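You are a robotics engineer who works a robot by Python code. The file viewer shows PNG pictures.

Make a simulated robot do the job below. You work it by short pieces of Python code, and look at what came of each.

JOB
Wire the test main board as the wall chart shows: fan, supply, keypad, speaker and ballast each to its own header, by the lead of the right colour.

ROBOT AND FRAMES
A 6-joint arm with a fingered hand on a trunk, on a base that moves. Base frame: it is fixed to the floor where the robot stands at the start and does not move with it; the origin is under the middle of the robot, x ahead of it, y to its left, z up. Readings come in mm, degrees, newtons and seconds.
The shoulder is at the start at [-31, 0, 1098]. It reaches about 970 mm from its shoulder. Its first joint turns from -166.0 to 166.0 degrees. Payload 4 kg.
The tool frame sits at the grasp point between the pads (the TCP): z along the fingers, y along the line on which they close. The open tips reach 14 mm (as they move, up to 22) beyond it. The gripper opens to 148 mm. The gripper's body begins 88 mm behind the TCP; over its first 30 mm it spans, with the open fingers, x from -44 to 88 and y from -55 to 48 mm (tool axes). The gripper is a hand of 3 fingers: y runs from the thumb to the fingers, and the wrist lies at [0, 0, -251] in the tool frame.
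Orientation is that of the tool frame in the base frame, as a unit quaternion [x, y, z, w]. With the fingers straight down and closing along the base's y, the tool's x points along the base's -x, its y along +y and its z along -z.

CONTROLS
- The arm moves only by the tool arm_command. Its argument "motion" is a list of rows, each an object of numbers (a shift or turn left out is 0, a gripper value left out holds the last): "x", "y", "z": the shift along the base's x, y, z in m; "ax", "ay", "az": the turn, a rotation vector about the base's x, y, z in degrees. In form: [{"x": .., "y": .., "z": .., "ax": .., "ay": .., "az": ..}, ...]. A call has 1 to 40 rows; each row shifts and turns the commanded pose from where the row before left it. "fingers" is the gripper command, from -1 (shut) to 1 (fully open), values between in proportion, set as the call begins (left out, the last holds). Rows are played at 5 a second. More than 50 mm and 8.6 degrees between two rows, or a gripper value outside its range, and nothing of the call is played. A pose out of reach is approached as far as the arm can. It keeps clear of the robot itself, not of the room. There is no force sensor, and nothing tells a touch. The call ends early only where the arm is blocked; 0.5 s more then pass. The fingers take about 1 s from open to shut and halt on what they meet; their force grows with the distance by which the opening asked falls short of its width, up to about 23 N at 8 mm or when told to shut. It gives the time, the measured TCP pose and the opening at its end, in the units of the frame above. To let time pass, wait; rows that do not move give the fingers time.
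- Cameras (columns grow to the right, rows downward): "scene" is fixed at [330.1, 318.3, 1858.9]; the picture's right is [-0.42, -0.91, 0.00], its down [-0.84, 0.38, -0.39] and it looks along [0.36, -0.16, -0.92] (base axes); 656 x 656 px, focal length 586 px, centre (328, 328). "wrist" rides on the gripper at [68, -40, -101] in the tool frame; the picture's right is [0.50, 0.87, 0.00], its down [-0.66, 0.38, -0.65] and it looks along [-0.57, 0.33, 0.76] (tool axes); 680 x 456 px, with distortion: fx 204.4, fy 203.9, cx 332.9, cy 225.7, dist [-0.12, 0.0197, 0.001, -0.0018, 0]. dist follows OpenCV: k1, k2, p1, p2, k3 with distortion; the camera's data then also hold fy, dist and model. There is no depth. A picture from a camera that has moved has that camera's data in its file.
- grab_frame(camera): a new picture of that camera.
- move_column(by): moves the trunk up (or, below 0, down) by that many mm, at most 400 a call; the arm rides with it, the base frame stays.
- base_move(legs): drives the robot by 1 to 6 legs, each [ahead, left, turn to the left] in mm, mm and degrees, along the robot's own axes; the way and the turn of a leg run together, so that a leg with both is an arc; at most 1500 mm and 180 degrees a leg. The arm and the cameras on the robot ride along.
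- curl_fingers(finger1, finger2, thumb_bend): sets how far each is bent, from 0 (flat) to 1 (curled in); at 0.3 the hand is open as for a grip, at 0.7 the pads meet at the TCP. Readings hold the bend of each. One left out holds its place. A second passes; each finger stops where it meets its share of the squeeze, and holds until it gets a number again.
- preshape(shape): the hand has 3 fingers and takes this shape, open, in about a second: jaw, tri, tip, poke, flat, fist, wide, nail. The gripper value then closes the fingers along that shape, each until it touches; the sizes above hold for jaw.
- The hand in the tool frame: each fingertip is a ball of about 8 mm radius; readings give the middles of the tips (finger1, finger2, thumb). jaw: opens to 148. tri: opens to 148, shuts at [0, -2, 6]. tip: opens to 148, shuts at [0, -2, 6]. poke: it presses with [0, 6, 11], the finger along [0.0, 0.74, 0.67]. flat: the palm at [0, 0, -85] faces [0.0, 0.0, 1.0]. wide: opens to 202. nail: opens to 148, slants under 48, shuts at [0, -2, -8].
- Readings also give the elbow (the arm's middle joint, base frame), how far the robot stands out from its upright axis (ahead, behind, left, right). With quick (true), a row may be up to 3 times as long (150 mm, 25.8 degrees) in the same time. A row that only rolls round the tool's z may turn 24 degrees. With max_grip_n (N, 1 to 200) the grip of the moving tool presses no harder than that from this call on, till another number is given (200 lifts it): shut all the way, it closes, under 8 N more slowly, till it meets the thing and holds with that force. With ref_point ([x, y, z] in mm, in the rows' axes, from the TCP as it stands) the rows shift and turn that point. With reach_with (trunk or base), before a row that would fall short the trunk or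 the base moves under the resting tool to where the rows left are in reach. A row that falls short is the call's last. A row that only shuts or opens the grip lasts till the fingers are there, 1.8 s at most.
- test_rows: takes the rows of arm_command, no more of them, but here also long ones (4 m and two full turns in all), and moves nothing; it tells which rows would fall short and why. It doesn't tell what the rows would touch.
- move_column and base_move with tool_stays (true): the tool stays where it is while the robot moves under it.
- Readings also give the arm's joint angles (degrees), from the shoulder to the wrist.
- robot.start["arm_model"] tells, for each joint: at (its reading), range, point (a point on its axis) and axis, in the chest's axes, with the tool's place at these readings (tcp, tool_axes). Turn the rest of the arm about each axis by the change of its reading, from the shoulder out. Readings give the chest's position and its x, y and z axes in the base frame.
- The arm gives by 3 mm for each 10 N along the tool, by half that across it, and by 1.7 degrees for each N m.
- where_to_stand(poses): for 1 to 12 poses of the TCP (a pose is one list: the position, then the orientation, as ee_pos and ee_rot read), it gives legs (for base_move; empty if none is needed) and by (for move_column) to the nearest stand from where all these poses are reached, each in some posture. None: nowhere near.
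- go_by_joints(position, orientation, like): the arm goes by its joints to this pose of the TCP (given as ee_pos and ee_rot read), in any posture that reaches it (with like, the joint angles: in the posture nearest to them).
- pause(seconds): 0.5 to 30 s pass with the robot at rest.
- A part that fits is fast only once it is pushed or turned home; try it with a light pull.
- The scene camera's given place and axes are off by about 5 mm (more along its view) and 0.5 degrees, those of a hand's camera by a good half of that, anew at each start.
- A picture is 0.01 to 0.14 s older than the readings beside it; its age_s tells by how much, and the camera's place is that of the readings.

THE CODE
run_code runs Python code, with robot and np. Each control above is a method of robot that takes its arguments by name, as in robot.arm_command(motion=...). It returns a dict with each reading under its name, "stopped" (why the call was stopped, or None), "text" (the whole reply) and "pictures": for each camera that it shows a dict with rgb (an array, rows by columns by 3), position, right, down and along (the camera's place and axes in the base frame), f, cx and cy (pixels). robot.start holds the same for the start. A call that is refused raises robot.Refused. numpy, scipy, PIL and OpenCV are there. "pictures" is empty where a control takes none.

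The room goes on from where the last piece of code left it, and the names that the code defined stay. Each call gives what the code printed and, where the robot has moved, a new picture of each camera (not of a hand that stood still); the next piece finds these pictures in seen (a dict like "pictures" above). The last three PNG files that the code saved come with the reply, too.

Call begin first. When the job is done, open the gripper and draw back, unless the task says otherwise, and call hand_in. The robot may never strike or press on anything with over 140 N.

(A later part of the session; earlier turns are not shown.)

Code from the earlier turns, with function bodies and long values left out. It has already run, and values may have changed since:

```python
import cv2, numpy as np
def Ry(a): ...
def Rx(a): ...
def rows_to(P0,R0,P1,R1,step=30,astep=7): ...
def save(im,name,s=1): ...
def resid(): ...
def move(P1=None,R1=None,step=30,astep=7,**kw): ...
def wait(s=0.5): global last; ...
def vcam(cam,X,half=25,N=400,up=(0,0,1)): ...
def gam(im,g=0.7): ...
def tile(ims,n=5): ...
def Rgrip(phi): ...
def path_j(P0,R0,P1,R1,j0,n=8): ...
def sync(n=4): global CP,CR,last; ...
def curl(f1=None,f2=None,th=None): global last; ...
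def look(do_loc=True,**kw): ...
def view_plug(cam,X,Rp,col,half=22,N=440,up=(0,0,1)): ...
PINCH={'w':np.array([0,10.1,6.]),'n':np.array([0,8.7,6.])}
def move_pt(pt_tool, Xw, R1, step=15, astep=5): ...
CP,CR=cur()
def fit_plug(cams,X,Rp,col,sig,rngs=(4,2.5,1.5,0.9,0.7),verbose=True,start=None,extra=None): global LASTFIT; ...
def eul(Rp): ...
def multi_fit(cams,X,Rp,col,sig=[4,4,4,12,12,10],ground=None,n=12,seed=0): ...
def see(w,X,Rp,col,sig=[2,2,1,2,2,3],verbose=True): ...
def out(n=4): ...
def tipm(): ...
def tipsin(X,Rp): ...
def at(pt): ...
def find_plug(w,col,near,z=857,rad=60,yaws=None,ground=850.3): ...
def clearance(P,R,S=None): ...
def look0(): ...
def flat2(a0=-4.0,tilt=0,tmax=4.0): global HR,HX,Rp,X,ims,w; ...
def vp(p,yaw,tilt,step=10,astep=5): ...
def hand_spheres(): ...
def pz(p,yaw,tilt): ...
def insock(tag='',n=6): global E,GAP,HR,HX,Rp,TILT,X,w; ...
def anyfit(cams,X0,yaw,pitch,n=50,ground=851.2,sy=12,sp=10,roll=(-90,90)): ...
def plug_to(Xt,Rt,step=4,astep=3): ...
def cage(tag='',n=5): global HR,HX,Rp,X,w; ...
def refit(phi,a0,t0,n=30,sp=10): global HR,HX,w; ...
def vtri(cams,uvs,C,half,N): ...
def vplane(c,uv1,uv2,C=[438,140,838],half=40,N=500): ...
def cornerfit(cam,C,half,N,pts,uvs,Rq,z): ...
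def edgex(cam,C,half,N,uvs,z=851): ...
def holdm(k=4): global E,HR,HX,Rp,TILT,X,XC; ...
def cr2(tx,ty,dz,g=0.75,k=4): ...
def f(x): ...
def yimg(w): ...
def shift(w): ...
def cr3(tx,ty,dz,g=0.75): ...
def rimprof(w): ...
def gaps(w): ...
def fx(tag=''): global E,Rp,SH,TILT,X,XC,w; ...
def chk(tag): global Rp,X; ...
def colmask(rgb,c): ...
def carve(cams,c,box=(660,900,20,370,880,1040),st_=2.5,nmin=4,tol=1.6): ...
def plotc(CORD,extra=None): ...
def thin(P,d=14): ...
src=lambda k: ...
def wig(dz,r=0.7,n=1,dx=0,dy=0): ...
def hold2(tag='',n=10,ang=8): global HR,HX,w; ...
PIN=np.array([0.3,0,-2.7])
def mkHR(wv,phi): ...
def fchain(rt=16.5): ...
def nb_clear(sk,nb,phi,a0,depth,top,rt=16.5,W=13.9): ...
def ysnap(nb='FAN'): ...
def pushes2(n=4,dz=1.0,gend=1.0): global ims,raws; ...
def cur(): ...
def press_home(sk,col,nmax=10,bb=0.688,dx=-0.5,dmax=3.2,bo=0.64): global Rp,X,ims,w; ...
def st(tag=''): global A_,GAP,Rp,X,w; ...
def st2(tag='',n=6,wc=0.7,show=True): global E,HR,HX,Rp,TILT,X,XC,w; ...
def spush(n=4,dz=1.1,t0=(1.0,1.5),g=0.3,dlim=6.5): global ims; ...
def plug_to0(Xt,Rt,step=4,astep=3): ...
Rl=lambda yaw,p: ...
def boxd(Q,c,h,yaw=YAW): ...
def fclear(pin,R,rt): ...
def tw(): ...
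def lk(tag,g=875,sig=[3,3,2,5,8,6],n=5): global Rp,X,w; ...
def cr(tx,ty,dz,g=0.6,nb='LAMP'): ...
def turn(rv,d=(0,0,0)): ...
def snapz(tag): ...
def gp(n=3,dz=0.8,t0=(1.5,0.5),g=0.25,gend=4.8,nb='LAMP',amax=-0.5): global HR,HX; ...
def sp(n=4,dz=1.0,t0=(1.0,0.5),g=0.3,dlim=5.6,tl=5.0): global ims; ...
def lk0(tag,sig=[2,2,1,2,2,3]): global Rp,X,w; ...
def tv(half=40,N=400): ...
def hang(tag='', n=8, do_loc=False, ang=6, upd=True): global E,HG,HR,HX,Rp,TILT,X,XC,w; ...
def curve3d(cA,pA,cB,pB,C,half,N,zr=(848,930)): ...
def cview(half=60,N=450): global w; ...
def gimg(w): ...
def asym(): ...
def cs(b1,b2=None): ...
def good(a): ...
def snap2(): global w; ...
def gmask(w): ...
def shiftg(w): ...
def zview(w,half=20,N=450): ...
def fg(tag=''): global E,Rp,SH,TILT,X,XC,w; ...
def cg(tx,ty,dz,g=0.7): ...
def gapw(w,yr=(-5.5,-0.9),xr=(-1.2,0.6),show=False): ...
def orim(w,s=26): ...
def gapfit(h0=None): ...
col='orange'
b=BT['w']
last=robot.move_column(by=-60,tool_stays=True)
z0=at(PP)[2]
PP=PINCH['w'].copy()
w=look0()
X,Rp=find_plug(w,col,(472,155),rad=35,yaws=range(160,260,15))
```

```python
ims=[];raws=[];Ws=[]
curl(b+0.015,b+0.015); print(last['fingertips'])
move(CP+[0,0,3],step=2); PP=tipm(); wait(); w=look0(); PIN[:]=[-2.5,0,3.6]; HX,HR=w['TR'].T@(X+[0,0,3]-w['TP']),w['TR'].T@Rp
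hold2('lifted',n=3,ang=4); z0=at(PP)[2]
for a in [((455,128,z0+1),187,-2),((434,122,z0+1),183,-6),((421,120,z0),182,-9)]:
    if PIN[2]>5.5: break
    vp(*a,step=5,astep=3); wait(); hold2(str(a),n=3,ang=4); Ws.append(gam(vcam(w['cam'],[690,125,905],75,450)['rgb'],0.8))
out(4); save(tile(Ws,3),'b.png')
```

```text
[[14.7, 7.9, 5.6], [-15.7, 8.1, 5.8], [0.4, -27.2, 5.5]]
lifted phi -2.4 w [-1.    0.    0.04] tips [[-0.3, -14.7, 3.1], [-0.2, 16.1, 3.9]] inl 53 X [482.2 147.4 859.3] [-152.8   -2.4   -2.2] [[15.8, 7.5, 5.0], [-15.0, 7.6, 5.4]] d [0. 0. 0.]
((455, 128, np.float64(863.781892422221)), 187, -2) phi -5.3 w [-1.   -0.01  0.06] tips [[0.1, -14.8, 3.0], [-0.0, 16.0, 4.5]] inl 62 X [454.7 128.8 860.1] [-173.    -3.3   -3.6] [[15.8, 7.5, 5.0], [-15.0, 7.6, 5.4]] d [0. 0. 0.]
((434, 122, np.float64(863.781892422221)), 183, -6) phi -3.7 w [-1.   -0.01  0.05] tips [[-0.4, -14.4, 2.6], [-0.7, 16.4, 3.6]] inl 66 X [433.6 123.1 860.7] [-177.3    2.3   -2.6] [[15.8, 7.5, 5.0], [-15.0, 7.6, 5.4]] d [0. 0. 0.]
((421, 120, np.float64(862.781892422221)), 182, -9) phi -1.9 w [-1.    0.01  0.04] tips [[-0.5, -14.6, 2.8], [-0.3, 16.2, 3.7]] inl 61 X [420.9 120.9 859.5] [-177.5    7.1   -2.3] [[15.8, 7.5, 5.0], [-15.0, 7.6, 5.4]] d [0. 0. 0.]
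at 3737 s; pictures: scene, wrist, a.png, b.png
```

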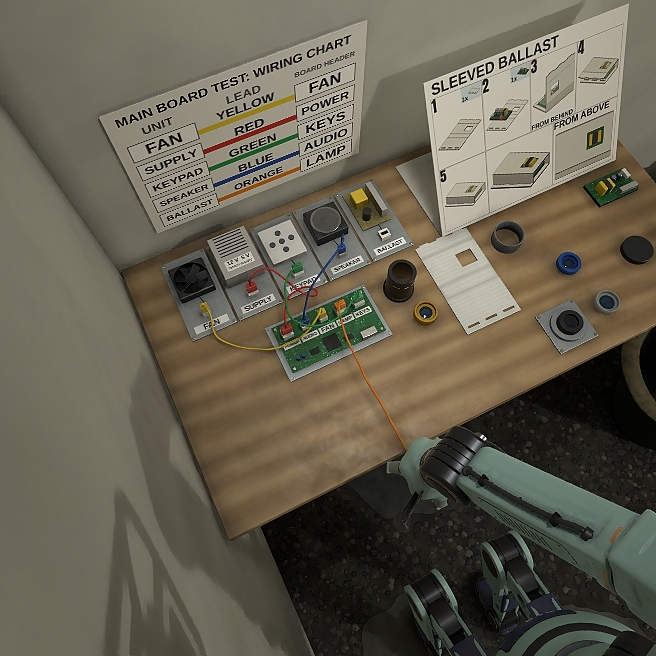

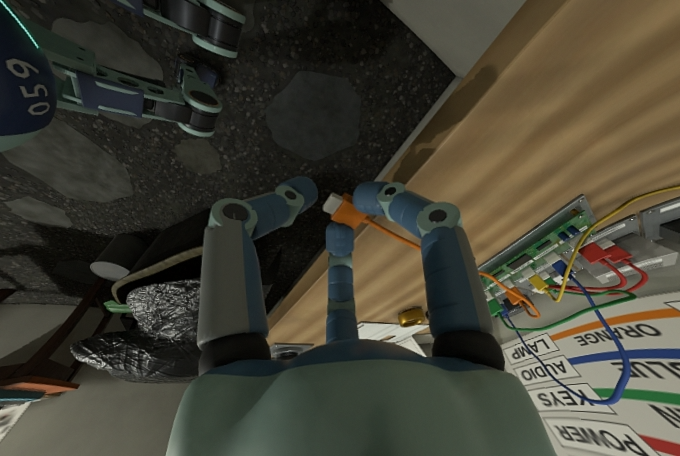

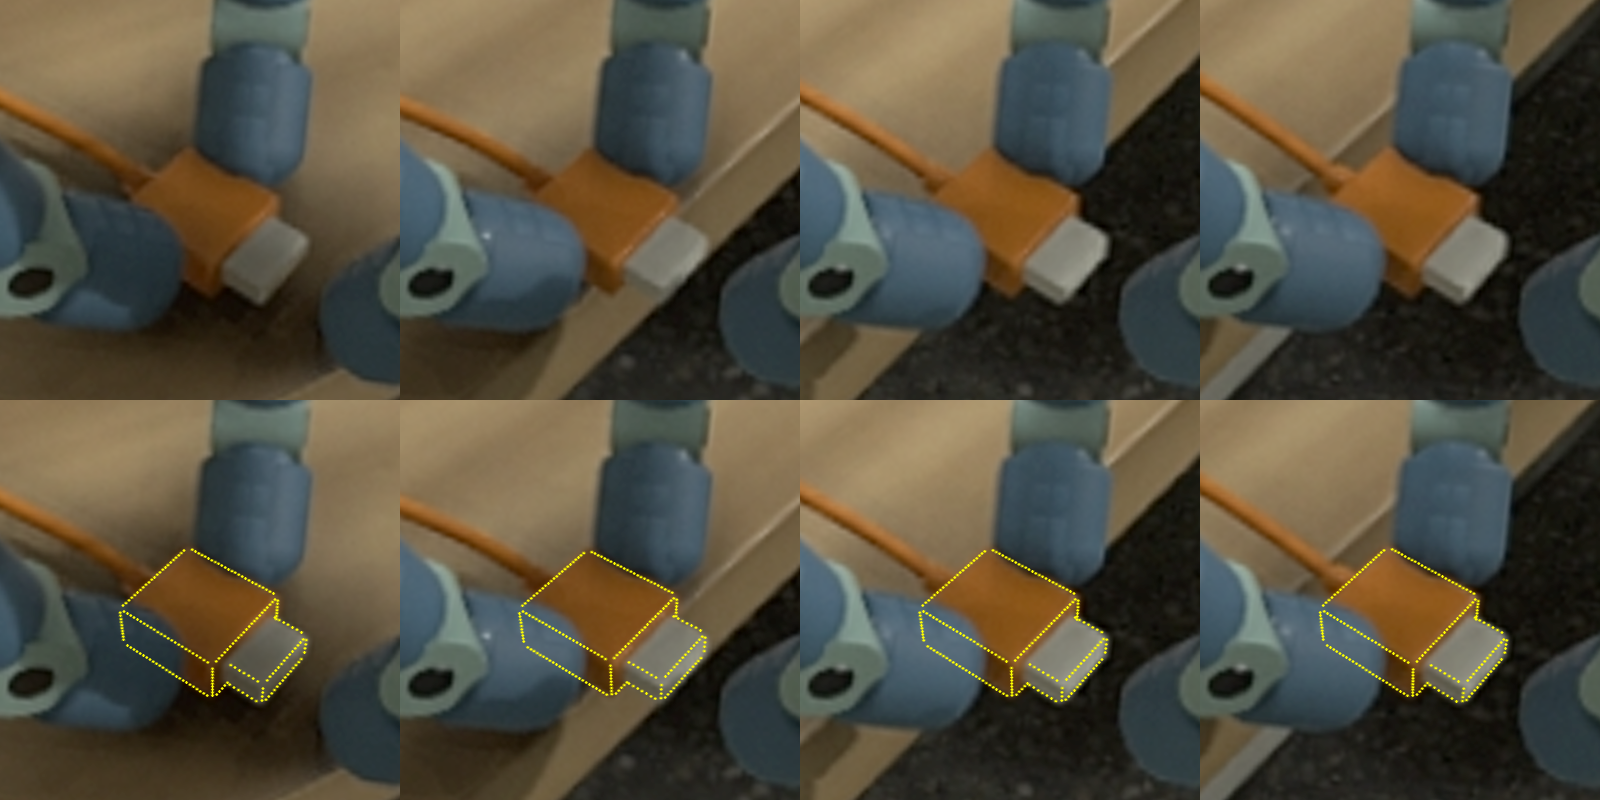

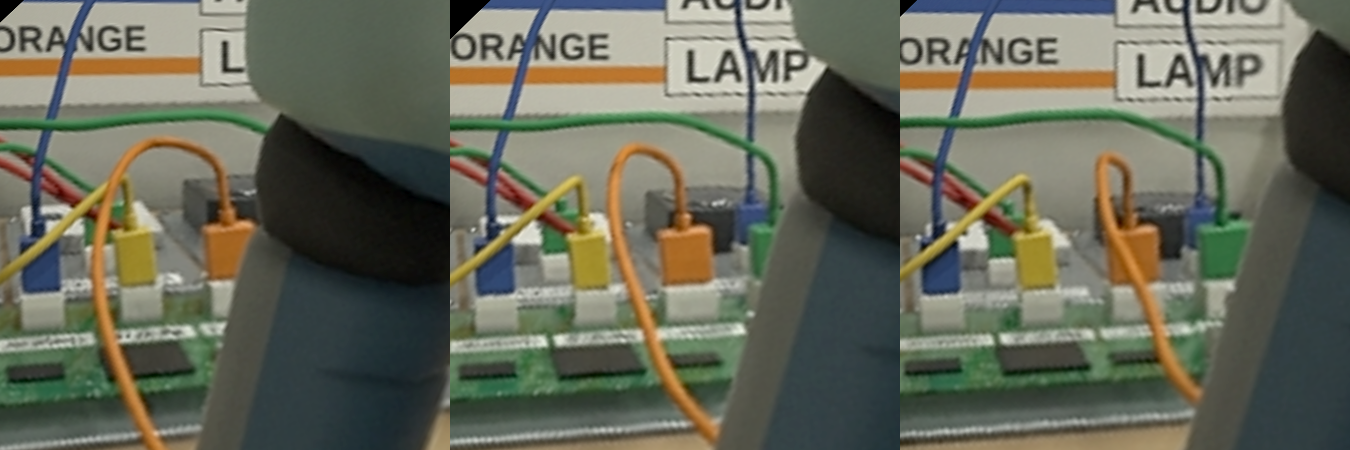

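```python
ims=[];raws=[];Ws=[];Wv=[]
for a in [((413,120,862),182,-12),((408,120,858),182,-14),((416,120,853),182,-18)]:
    P,R=pz(*a); t=robot.test_rows(motion=rows_to(CP,CR,P,R,30,7))['text']
    if 'every row' not in t: print(t); break
    vp(*a,step=2.5,astep=2); wait(); hold2(str(a),n=3,ang=4); Ws.append(gam(vcam(w['cam'],[690,125,905],75,450)['rgb'],0.8))
    if PIN[2]>5.5 or PIN[0]>4: break
out(3); save(tile(Ws,3),'b.png')
```

```text
((413, 120, 862), 182, -12) phi -1.8 w [-1.    0.01  0.04] tips [[-0.3, -14.8, 3.1], [-0.2, 16.0, 3.9]] inl 63 X [413.3 120.8 858.5] [-177.6   10.2   -2.2] [[15.8, 7.5, 5.0], [-15.0, 7.6, 5.4]] d [0. 0. 0.]
((408, 120, 858), 182, -14) phi -1.8 w [-1.    0.01  0.03] tips [[-0.2, -14.8, 3.4], [-0.0, 16.0, 3.9]] inl 62 X [408.6 120.7 854.4] [-177.5   12.2   -1.6] [[15.8, 7.5, 5.0], [-15.0, 7.6, 5.4]] d [0. 0. 0.]
((416, 120, 853), 182, -18) phi -1.3 w [-1.    0.02  0.03] tips [[-0.2, -15.3, 4.2], [0.5, 15.5, 4.7]] inl 50 X [417.4 120.3 848.8] [-176.5   16.7   -1.2] [[15.8, 7.5, 5.0], [-15.0, 7.6, 5.4]] d [0. 0. 0.]
at 3742 s; pictures: scene, wrist, a.png, b.png
```

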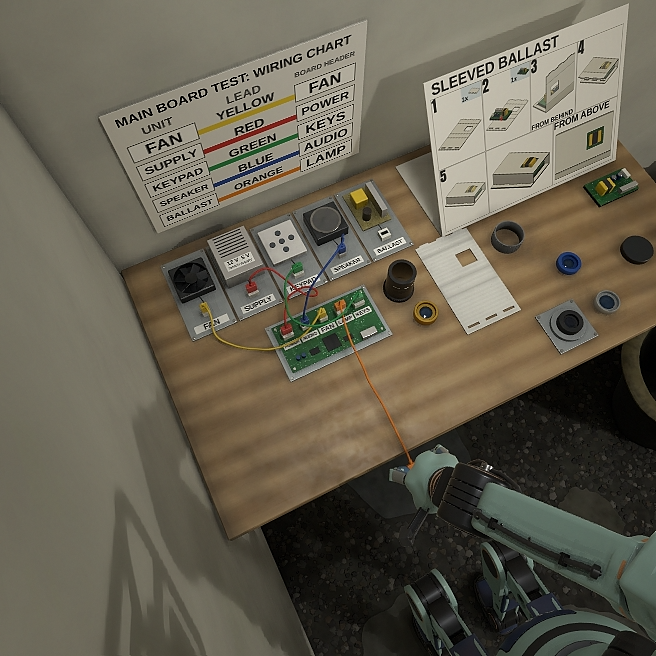

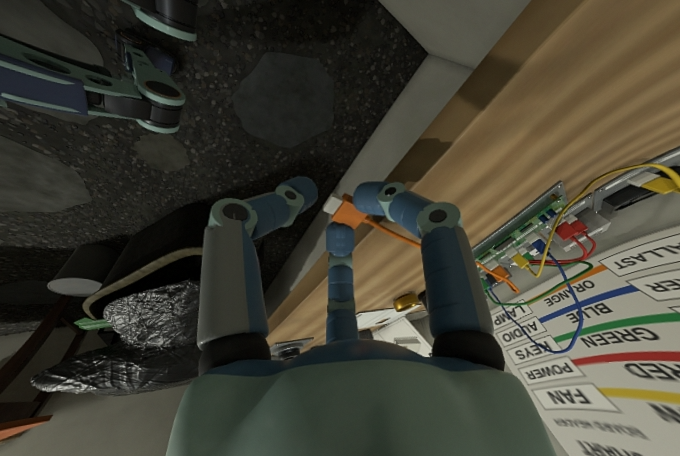

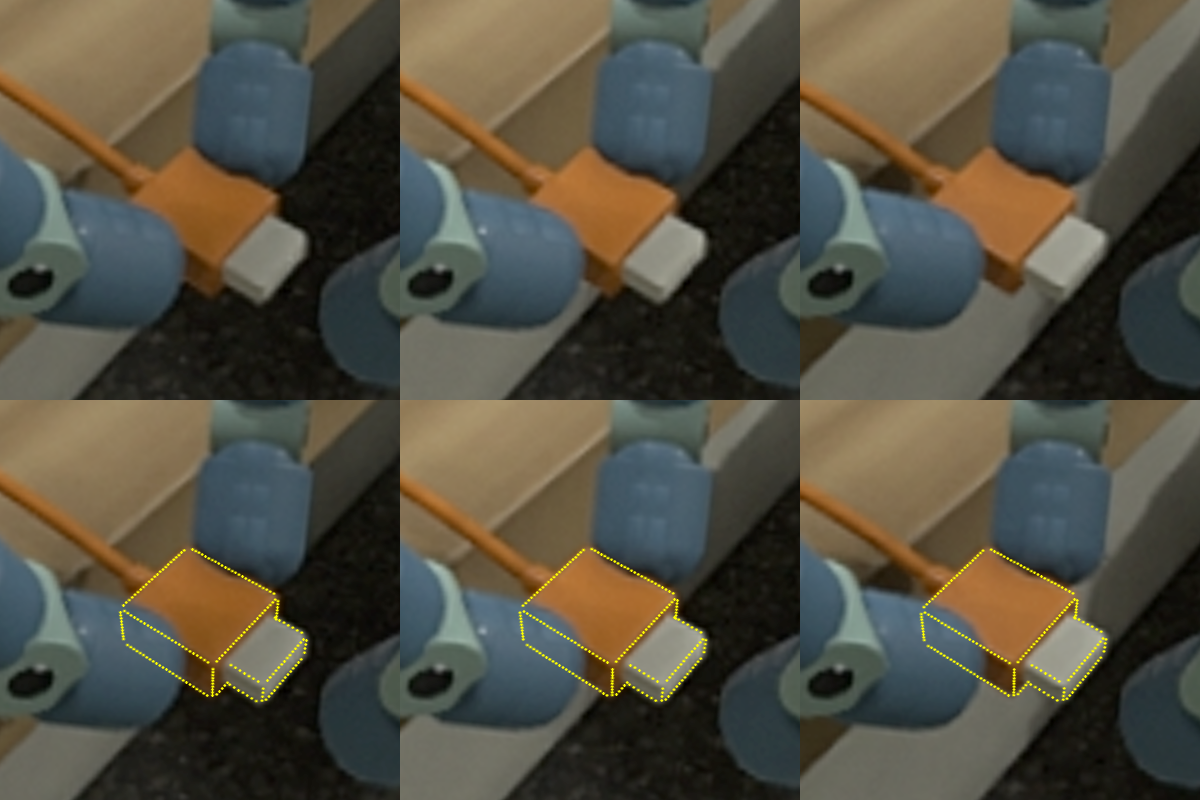

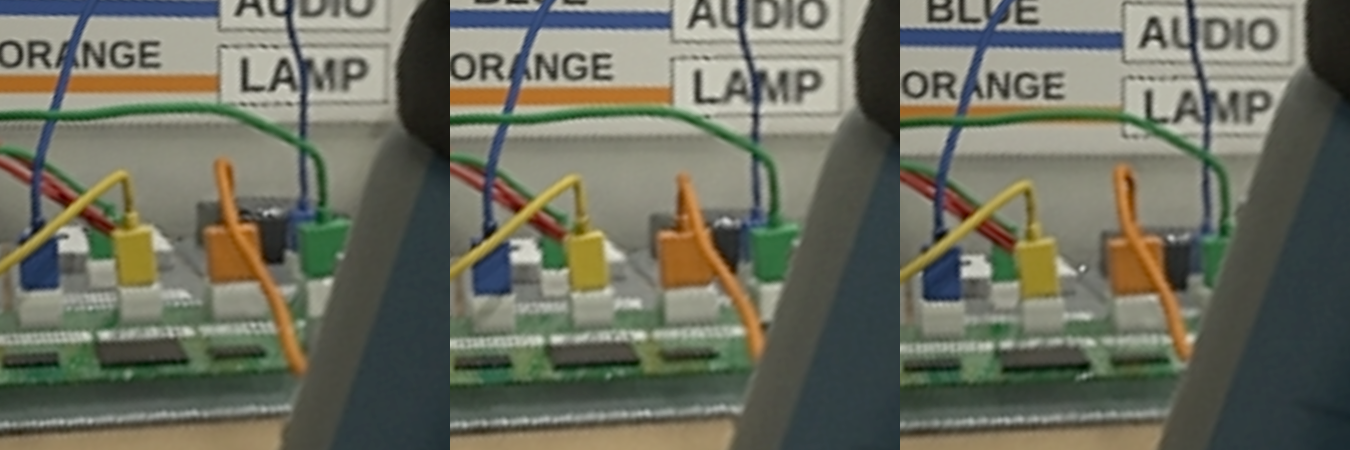

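```python
curl(b-0.004,b-0.004); curl(0.612,0.612); wait(1.0)
move(CP+[-20,0,40],step=8); curl(th=0.0)
PP=PINCH['w'].copy(); vp((430,130,920),183,-5,step=12)
last=robot.base_move(legs=[[-92,-22,0]],tool_stays=True); print(last['robot x, y, heading'],last['stopped'],last['joint angles']); sync(2); DLAST=np.zeros(6); wait()
w=look(srch=6); cams=[]
vp((408,145,900),183,-5,step=15)
for p,yw,tl in [((403,175,862),150,-20),((400,150,862),183,-20),((413,139,872),195,-6)]:
    P,R=pz(p,yw,tl); t=robot.test_rows(motion=rows_to(CP,CR,P,R,30,7))['text']
    if 'every row' not in t: print(t); continue
    vp(p,yw,tl); wait(); w=look0(); cams.append(w['cam']); print(last['joint angles'])
R0=np.stack([[0,0,-1],[0,1,0],[1,0,0]],1).astype(float)@Ry(5)
X,Rp=multi_fit(cams,np.array([441.,120,835]),R0,col,sig=[10,8,10,10,12,8],n=20); print(Rp.round(2))
save(np.vstack([view_plug(c,X,Rp,col,32,400) for c in cams]),'a.png')
```

```text
[-24.6, -5.4, 1.2] None [-17.0, 8.4, 0.0, 101.1, -6.1, 54.6, 17.9]
sync [418.3 129.6 926.4] [0.8 0.4 0.1]
no features
[-31.9, 11.1, 0.0, 113.6, -37.2, 41.5, 89.4]
[-23.0, 4.2, 0.0, 122.9, -27.1, 25.4, 43.1]
[-17.4, 9.4, 0.0, 108.7, -5.6, 44.7, 6.8]
multi [429.2 120.7 839.5] [-175.    39.3  174. ] (131, 176) lowest 825.6
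[[-0.77 -0.15  0.62]
 [-0.07  0.98  0.16]
 [-0.63  0.08 -0.77]]
at 3763 s; pictures: scene, wrist, a.png
```

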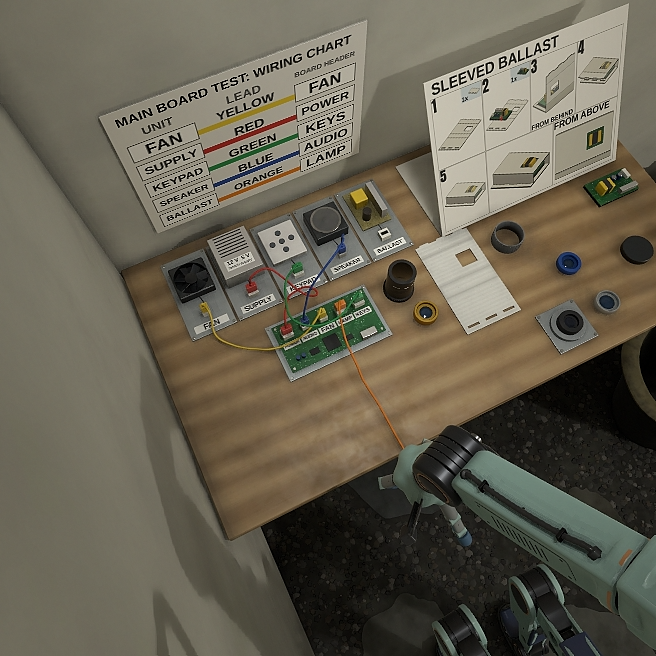

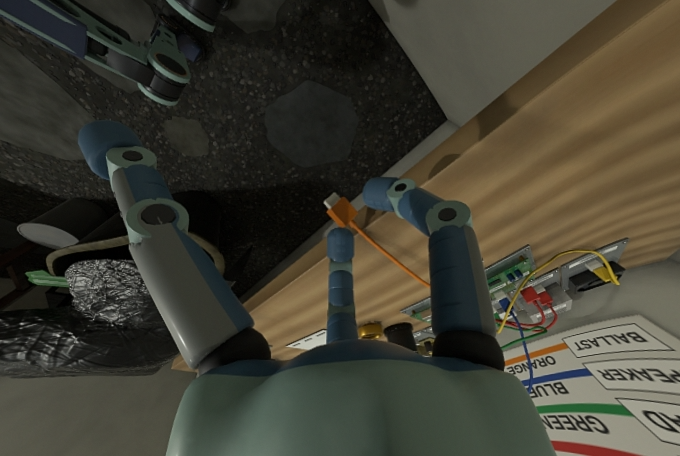

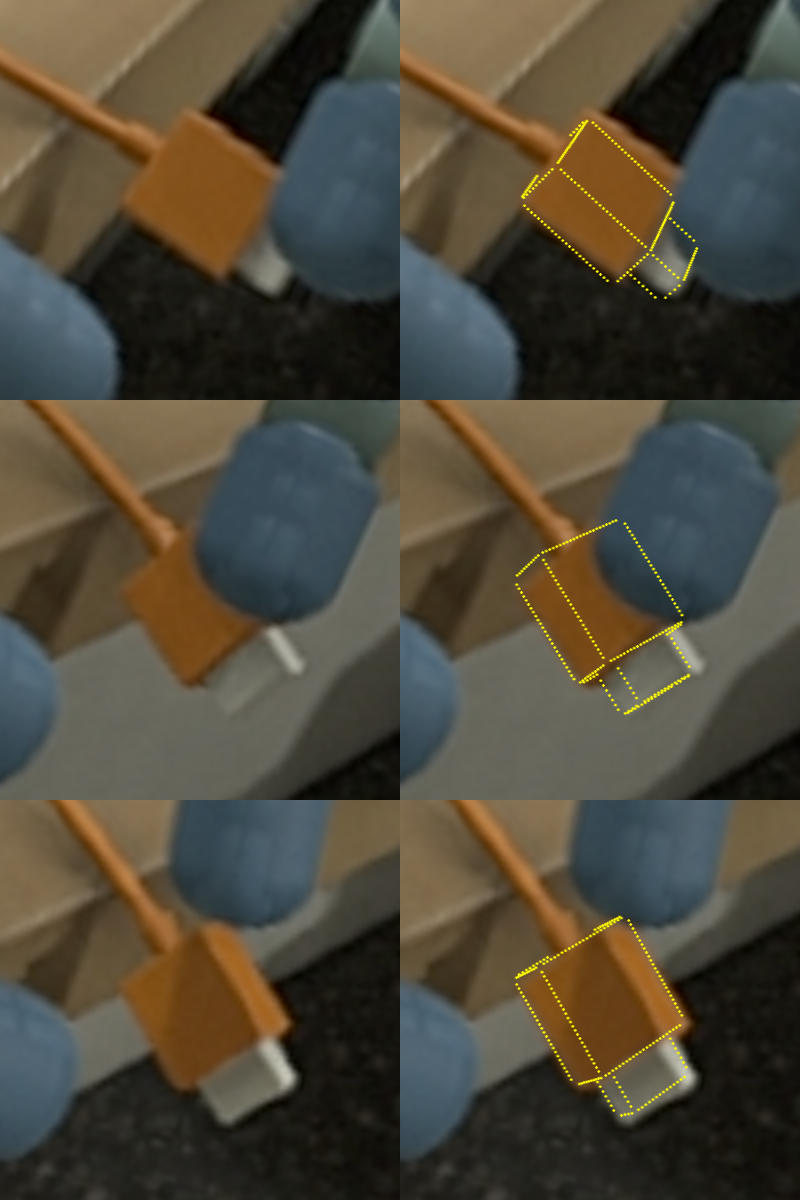

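```python
res=[]
for rl in range(-90,91,20):
    R1=Rl(183,40)@Rx(rl)
    X2,R2=fit_plug(cams,np.array([429.,121,839.5]),R1,col,[4,4,4,15,10,10],rngs=(3.5,2.5,1.5,1,0.7),verbose=False); res.append((LASTFIT['inl'],X2,R2)); print(rl,LASTFIT['inl'],X2.round(1),eul(R2))
_,X,Rp=max(res,key=lambda r:r[0]); print(Rp.round(2),'hinge',(X-16.1*Rp[:,0]).round(1))
save(np.vstack([view_plug(c,X,Rp,col,32,400) for c in cams]),'a.png')
```

```text
-90 160 [426.5 121.8 841.1] [-179.9   28.7 -126.5]
-70 97 [427.6 123.5 840.2] [-175.9   32.5  -92. ]
-50 121 [430.1 122.4 837.4] [-177.4   29.1  -44.6]
-30 130 [429.2 120.7 839.7] [-174.5   37.4   -7.5]
-10 130 [428.9 120.9 840. ] [-176.    35.2   -7.3]
10 125 [427.9 121.4 840.8] [-178.3   32.2   -1.8]
30 156 [426.6 121.8 841.1] [-179.7   28.8   53.2]
50 158 [426.6 121.8 841.1] [-179.8   28.8   53.3]
70 158 [426.6 121.8 841.1] [179.9  28.5  53.3]
90 160 [426.5 121.8 841.1] [-179.9   28.7   53.5]
[[-0.88  0.38  0.29]
 [-0.    0.6  -0.8 ]
 [-0.48 -0.71 -0.52]] hinge [440.7 121.9 848.8]
at 3763 s; pictures: a.png
```

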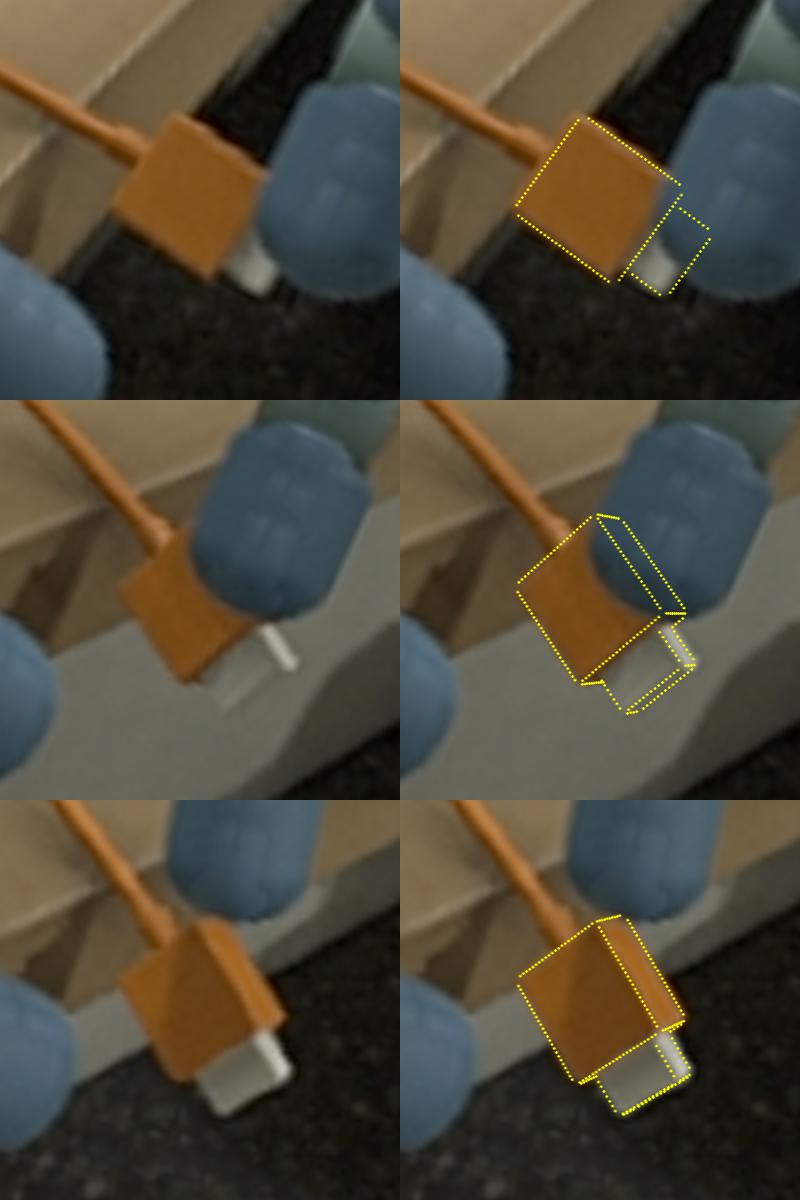

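```python
XH,RH=X.copy(),Rp.copy(); Wv=[]
vp((412,125,880),182,-10,step=8); curl(0.688,0.688); wait(); PP=tipm(); print(last['fingertips'])
def hv(tag=''):
    global w
    w=look0(); v=vcam(w['cam'],[435,122,840],36,450); Wv.append(gam(v['rgb'],0.7)); print(tag,at(PP).round(1),resid()[:3].round(1),last['fingertips'][:2])
vp((419,120,862),182,-10,step=5); wait(); hv()
vp((419,120,848),182,-12,step=3); wait(); hv()
vp((421,120,836),182,-15,step=3); wait(); hv()
vp((426,120,829),182,-18,step=2); wait(); hv()
vp((405,122,845),182,-18,step=4); wait(); hv()
vp((400,148,862),183,-20,step=8); wait(); hv()
save(tile(Wv,3),'a.png')
```

```text
[[9.9, 5.5, 6.0], [-9.6, 5.9, 5.8], [0.3, -118.2, -19.1]]
 [419. 120. 862.] [1.1 0.5 0.7] [[9.9, 5.5, 6.0], [-9.6, 5.9, 5.8]]
 [419. 120. 848.] [ 0.1 -0.4 -0.1] [[9.9, 5.5, 6.0], [-9.6, 5.9, 5.8]]
 [421. 120. 836.] [ 0.1  0.6 -1.1] [[9.9, 5.5, 6.0], [-9.6, 5.9, 5.8]]
 [426. 120. 829.] [ 0.9 -0.5  0.5] [[10.2, 5.0, 6.2], [-9.6, 5.9, 5.8]]
 [405. 122. 845.] [1.3 0.6 0.2] [[10.8, 5.8, 5.7], [-9.6, 5.9, 5.8]]
 [400. 148. 862.] [0.6 1.4 0.6] [[10.8, 5.8, 5.7], [-9.6, 5.9, 5.8]]
at 3779 s; pictures: scene, wrist, a.png
```

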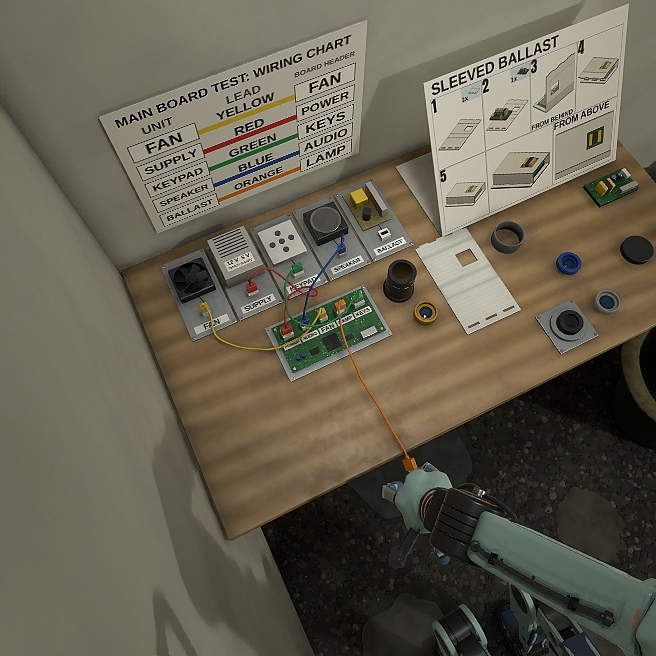

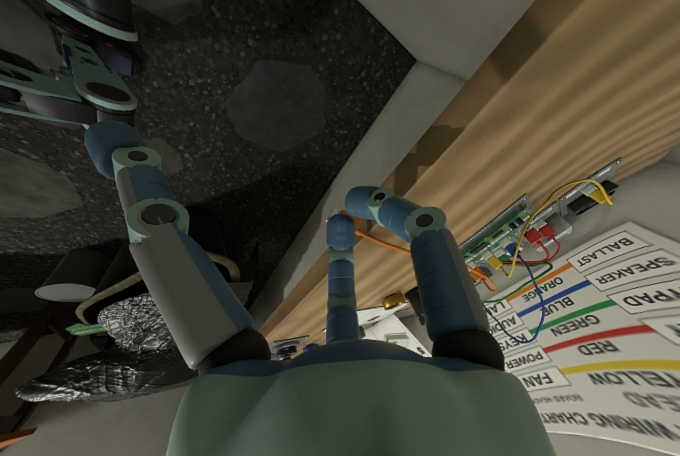

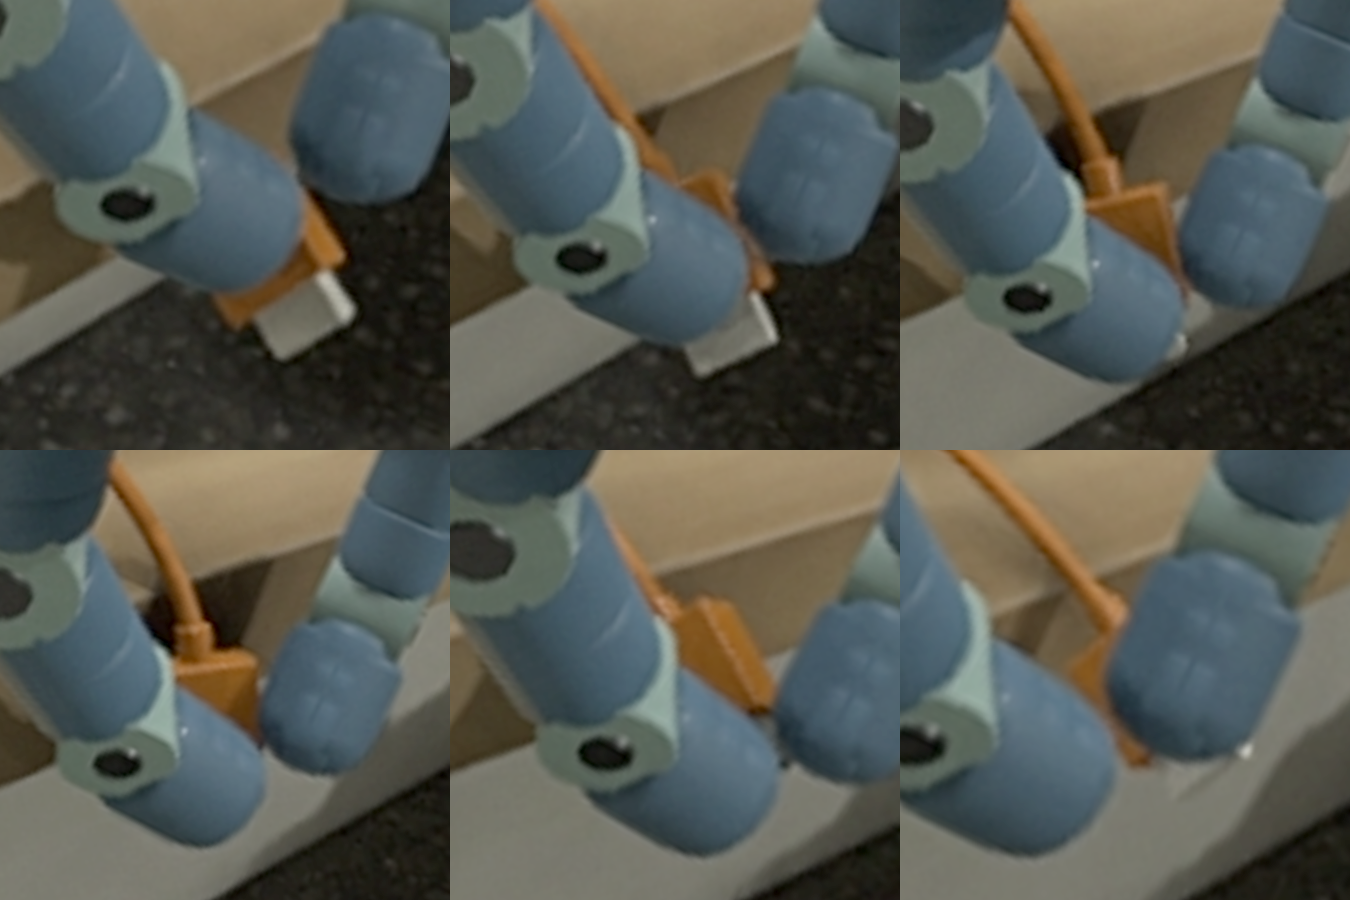

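```python
curl(0.6,0.6); PP=PINCH['w'].copy(); cams=[]
for p,yw,tl in [((400,150,868),183,-20),((400,178,868),150,-20),((408,139,878),195,-6)]:
    vp(p,yw,tl); wait(); w=look0(); cams.append(w['cam'])
X,Rp=multi_fit(cams,XH,RH,col,sig=[5,5,5,20,12,10],n=14); print(Rp.round(2),'hinge',(X-16.1*Rp[:,0]).round(1))
save(np.vstack([view_plug(c,X,Rp,col,32,400) for c in cams]),'a.png')
if Rp[2,2]>0: Rp=Rp@Rx(180)      # t toward the thumb side in the mirrored grip (the plug's underside)
def tableclr(P,R,S):
    Xs=S[:,:3]@R.T+P; ex=451.8-0.0375*(Xs[:,1]-120); dx=np.maximum(ex-Xs[:,0],0); dz=np.maximum(np.maximum(Xs[:,2]-851,827-Xs[:,2]),0); d=np.hypot(dx,dz)-S[:,3]; return d.min(),int(d.argmin())
S=hand_spheres(); print(Rp.round(2))
j0=np.array(last['joint angles'])
Pm,Rm=pz((395,135,925),360,5); P1,R1=pz((385,130,930),270,0)
j1,_=path_j(CP,CR,P1,R1,j0); jm,_=path_j(P1,R1,Pm,Rm,j1); print(jm.round(0))
for phi in (180,170,160,150):
    for dl in (0,-10,-18,10,18):
        R=Rp@Rx(dl)@Rgrip(phi).T; P=X+Rp@[-2,0,0]-R@PP; j,e=path_j(Pm,Rm,P,R,jm); c=tableclr(P,R,S)
        print(phi,dl,'z',R[:,2].round(2),j.round(0),'e%.1f'%e,'table %.1f #%d'%c,'wall %.0f'%clearance(P,R,S)['wall'])
```

```text
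multi [427.3 122.4 843.3] [ 179.2   27.7 -126.3] (197, 251) lowest 829.0
[[-0.88  0.38  0.26]
 [ 0.01  0.59 -0.81]
 [-0.47 -0.71 -0.52]] hinge [441.5 122.2 850.8]
[[-0.88  0.38  0.26]
 [ 0.01  0.59 -0.81]
 [-0.47 -0.71 -0.52]]
[ -18.    6.    0.  103.   -6.   55. -158.]
180 0 z [ 0.26 -0.81 -0.52] [-37.  36.   0.  94. -60.  83. -93.] e0.0 table 7.4 #12 wall 51
180 -10 z [ 0.33 -0.7  -0.64] [-36.  29.   0. 101. -60.  72. -93.] e0.0 table 8.5 #12 wall 80
180 -18 z [ 0.37 -0.59 -0.72] [-35.  24.   0. 106. -60.  63. -94.] e0.0 table 9.5 #12 wall 107
180 10 z [ 0.19 -0.9  -0.39] [-37.  42.   0.  87. -60.  93. -93.] e0.0 table 2.1 #2 wall 29
180 18 z [ 0.13 -0.95 -0.28] [-37.  48.   0.  80. -61. 101. -94.] e0.0 table -13.5 #2 wall 16
170 0 z [ 0.11 -0.8  -0.6 ] [ -34.   37.    0.   86.  -51.   85. -100.] e0.0 table 7.6 #12 wall 58
170 -10 z [ 0.17 -0.68 -0.71] [ -33.   31.    0.   93.  -50.   75. -103.] e0.0 table 8.6 #12 wall 86
170 -18 z [ 0.21 -0.58 -0.79] [ -32.   26.    0.   98.  -48.   66. -106.] e0.0 table 9.7 #12 wall 112
170 10 z [ 0.04 -0.88 -0.47] [-35.  44.   0.  79. -53.  96. -99.] e0.0 table 1.4 #2 wall 36
170 18 z [-0.02 -0.93 -0.35] [-35.  49.   0.  73. -54. 104. -99.] e0.0 table -13.2 #2 wall 23
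160 0 z [-0.05 -0.76 -0.65] [ -31.   39.    0.   78.  -43.   90. -107.] e0.0 table 3.5 #17 wall 71
160 -10 z [ 0.   -0.65 -0.76] [ -30.   33.    0.   85.  -40.   80. -111.] e0.0 table 8.7 #14 wall 97
160 -18 z [ 0.04 -0.55 -0.83] [ -29.   29.    0.   90.  -38.   72. -115.] e0.0 table 9.8 #12 wall 122
160 10 z [-0.12 -0.84 -0.53] [ -32.   46.    0.   71.  -45.  100. -104.] e0.0 table -5.4 #18 wall 50
160 18 z [-0.18 -0.89 -0.42] [ -32.   51.    0.   64.  -47.  108. -102.] e0.0 table -10.0 #18 wall 38
150 0 z [-0.21 -0.69 -0.69] [ -28.   42.    0.   70.  -35.   95. -112.] e0.0 table -5.7 #17 wall 89
150 -10 z [-0.16 -0.6  -0.79] [ -27.   37.    0.   77.  -32.   86. -117.] e0.0 table 3.5 #16 wall 114
150 -18 z [-0.12 -0.5  -0.86] [ -25.   32.    0.   82.  -29.   79. -123.] e0.0 table 8.2 #14 wall 136
150 10 z [-0.28 -0.77 -0.57] [ -29.   49.    0.   63.  -38.  105. -108.] e0.0 table -10.0 #17 wall 70
150 18 z [-0.33 -0.82 -0.47] [ -29.   54.    0.   56.  -40.  113. -105.] e0.0 table -10.0 #17 wall 60
at 3786 s; pictures: scene, wrist, a.png
```

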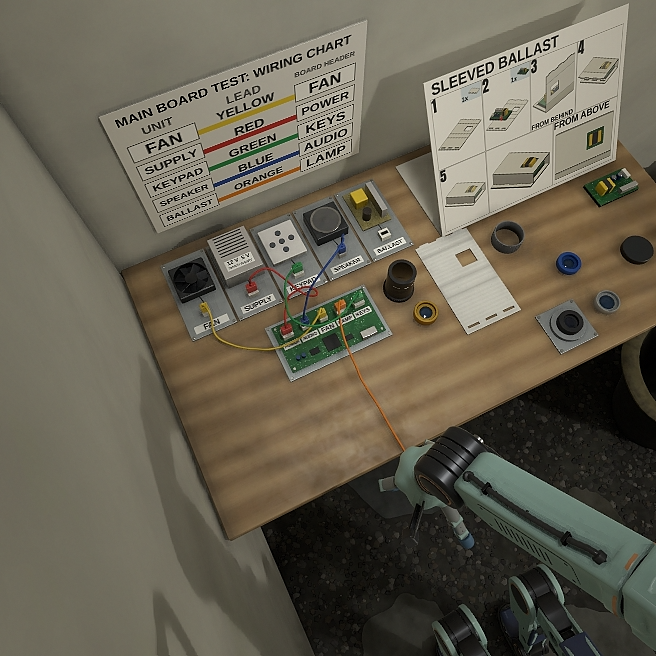

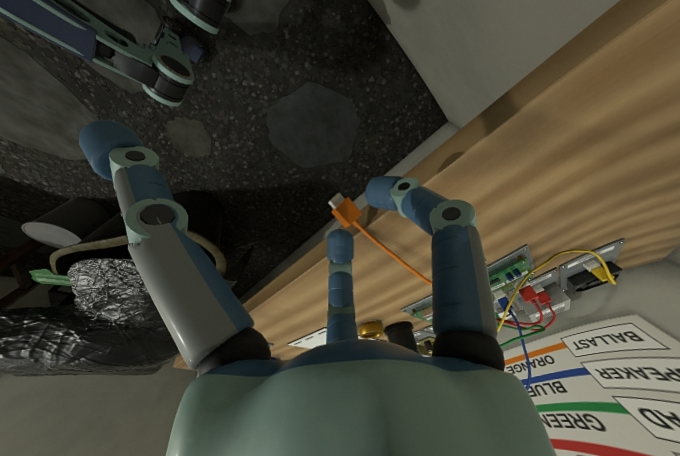

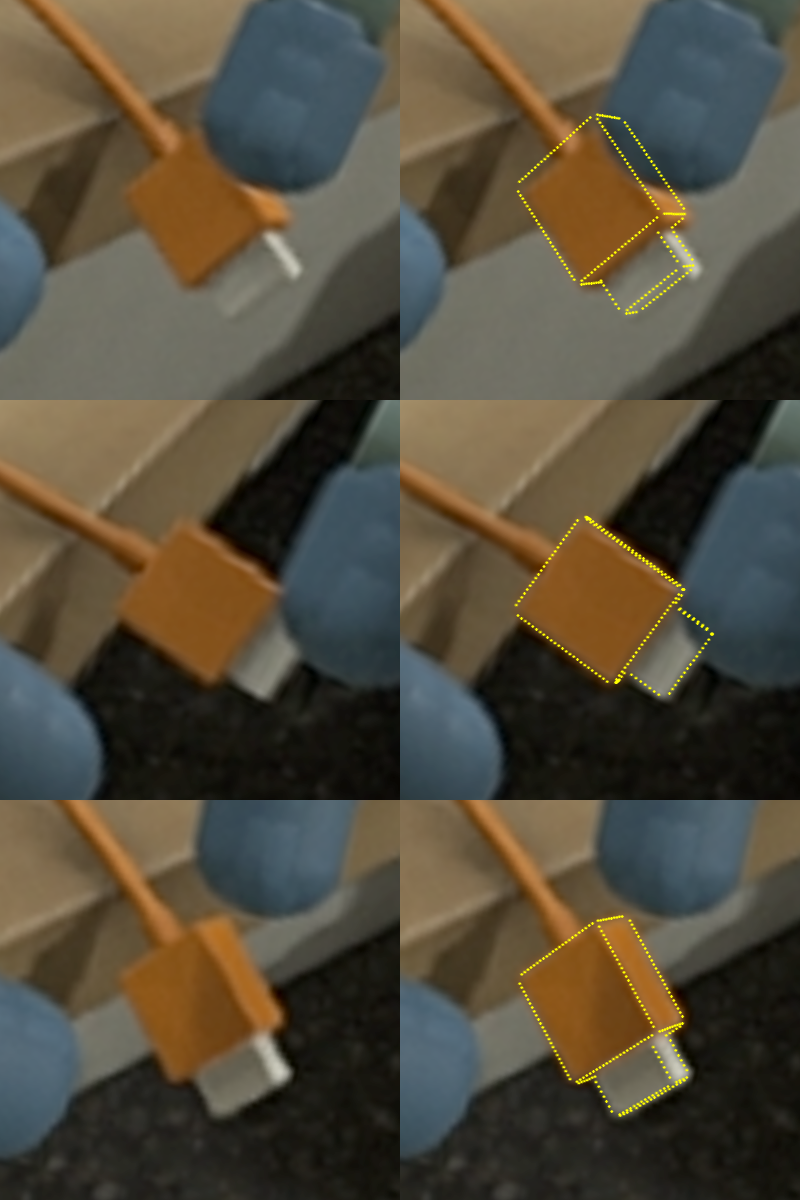

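```python
XH,RH=X.copy(),Rp.copy()
def gtar(X,Rp,back=0,a0=-1.5,t0=-1.2,phi=158,dl=-8):
    R=Rp@Rx(dl)@Rgrip(phi).T; return X+Rp@[a0,0,t0]-R[:,2]*back,R
vp((385,130,930),190,0,step=15); vp((385,130,930),270,0,step=20,astep=8); vp((395,135,925),358,5,step=20,astep=8)
curl(b-0.026,b-0.026,0.0); wait(); S=hand_spheres(); cams2=[]
for back in (70,40,24):
    p,R=gtar(X,Rp,back); print(back,tableclr(p-R@PP,R,S)); move_pt(PP,p,R,step=10,astep=5); wait(); w=look0(); cams2.append(w['cam']); print(last['joint angles'],resid().round(1))
X,Rp=multi_fit(cams2[1:],X,Rp,col,sig=[4,4,4,4,4,4],n=10); print(Rp.round(2),tipsin(X,Rp))
save(np.vstack([view_plug(c,X,Rp,col,28,400) for c in cams2]),'a.png')
```

```text
70 (np.float64(26.790476888316142), 12)
[-34.2, 35.4, 0.0, 72.2, -37.2, 93.0, -114.1] [ 0.4 -0.5  1.9 -0.   0.  -0.1]
40 (np.float64(10.08786777047122), 12)
[-32.4, 34.8, 0.0, 77.1, -37.8, 88.5, -112.9] [-0.4 -1.   0.3 -0.   0.  -0.1]
24 (np.float64(7.93571394560761), 13)
[-31.4, 34.8, 0.0, 79.3, -38.2, 86.3, -112.3] [ 1.9 -1.   0.8 -0.   0.  -0.1]
multi [428.7 122.9 843. ] [-179.6   28.3 -125.8] (188, 243) lowest 828.6
[[-0.88  0.38  0.28]
 [-0.01  0.59 -0.81]
 [-0.47 -0.71 -0.51]] [[-8.0, -25.5, -20.9], [-7.8, 16.6, -26.9]]
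at 3800 s; pictures: scene, wrist, a.png
```

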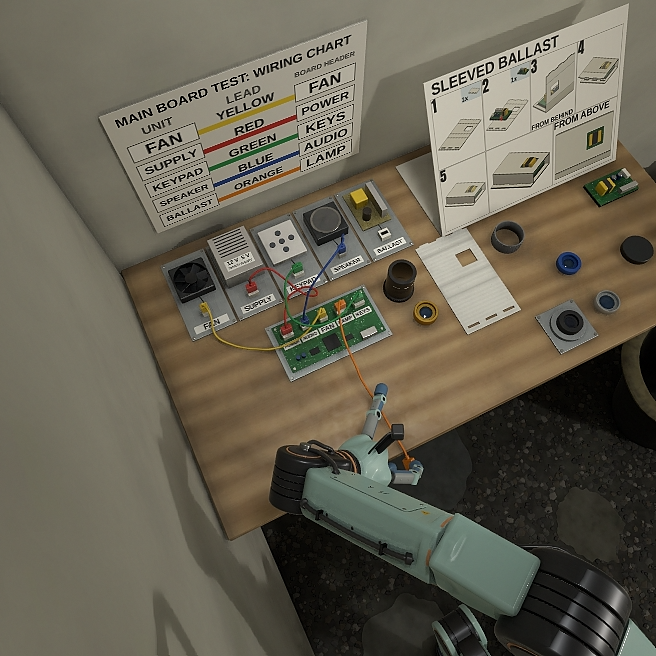

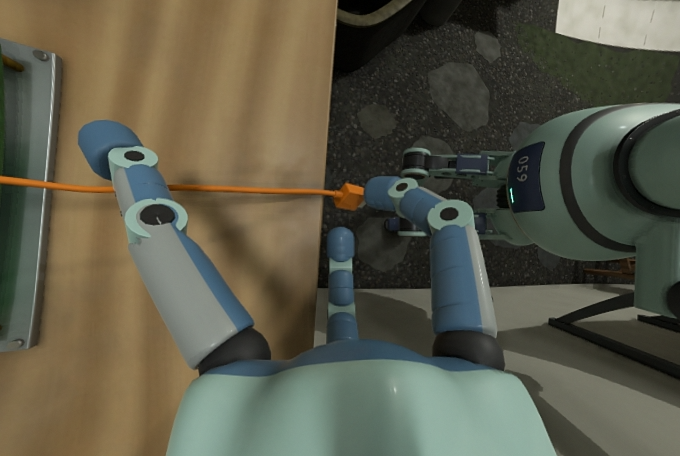

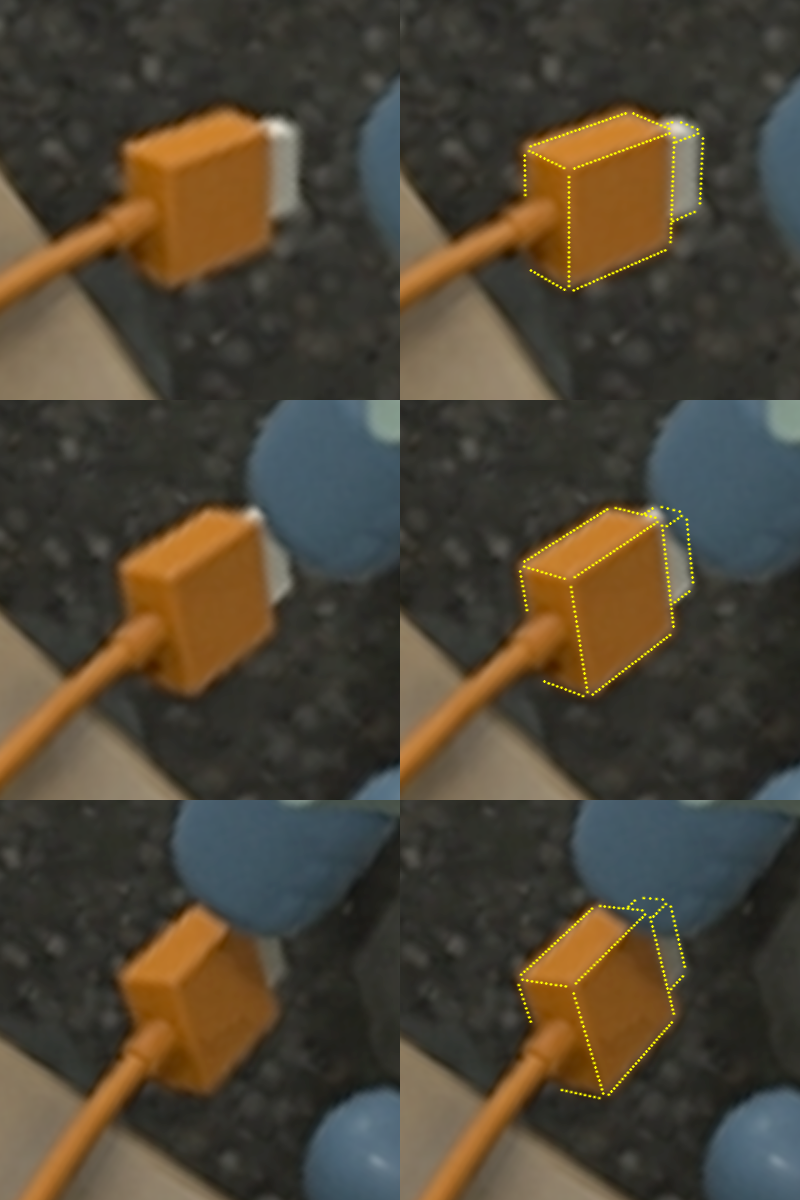

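```python
Wv=[]
for back in (10,0):
    p,R=gtar(X,Rp,back,a0=-1.5,t0=-1.0,phi=160,dl=-4); print(back,tableclr(p-R@PP,R,S)); move_pt(PP,p,R,step=3,astep=2); wait(); w=look0(); X,Rp=see(w,X,Rp,col,sig=[1.2,1.2,1.2,2,2,2]); print(tipsin(X,Rp),resid().round(1)); Wv.append(view_plug(w['cam'],X,Rp,col,28,450))
curl(b-0.008,b-0.008); wait(); w=look0(); X,Rp=see(w,X,Rp,col,sig=[1.2,1.2,1.2,2,2,2]); print(tipsin(X,Rp),last['fingertips'],'contact point',((at(PP)-X)@Rp).round(1)); Wv.append(view_plug(w['cam'],X,Rp,col,28,450))
save(np.vstack(Wv),'a.png')
```

```text
10 (np.float64(7.306068261734026), 14)
  see [429.  121.8 842.9] [-179.4   28.2 -125.8] 90 113
[[-2.9, -21.7, -10.7], [-2.5, 20.7, -13.7]] [-0.7 -0.5  1.   0.2 -0.1 -0.1]
0 (np.float64(6.800910075721607), 17)
  see [428.7 122.  842.5] [-179.2   27.2 -127.6] 113 138
[[0.1, -21.8, -1.0], [-0.1, 20.7, -2.5]] [-1.1 -0.8 -0.4  0.1 -0.1 -0.4]
  see [428.5 121.9 842. ] [-179.5   26.9 -127.9] 106 126
[[-1.6, -20.2, -0.7], [-1.5, 18.6, -2.4]] [[19.6, 10.5, 6.1], [-19.2, 11.4, 6.0], [0.3, -118.0, -19.1]] contact point [-2.4 -0.6 -1.3]
at 3805 s; pictures: scene, wrist, a.png
```

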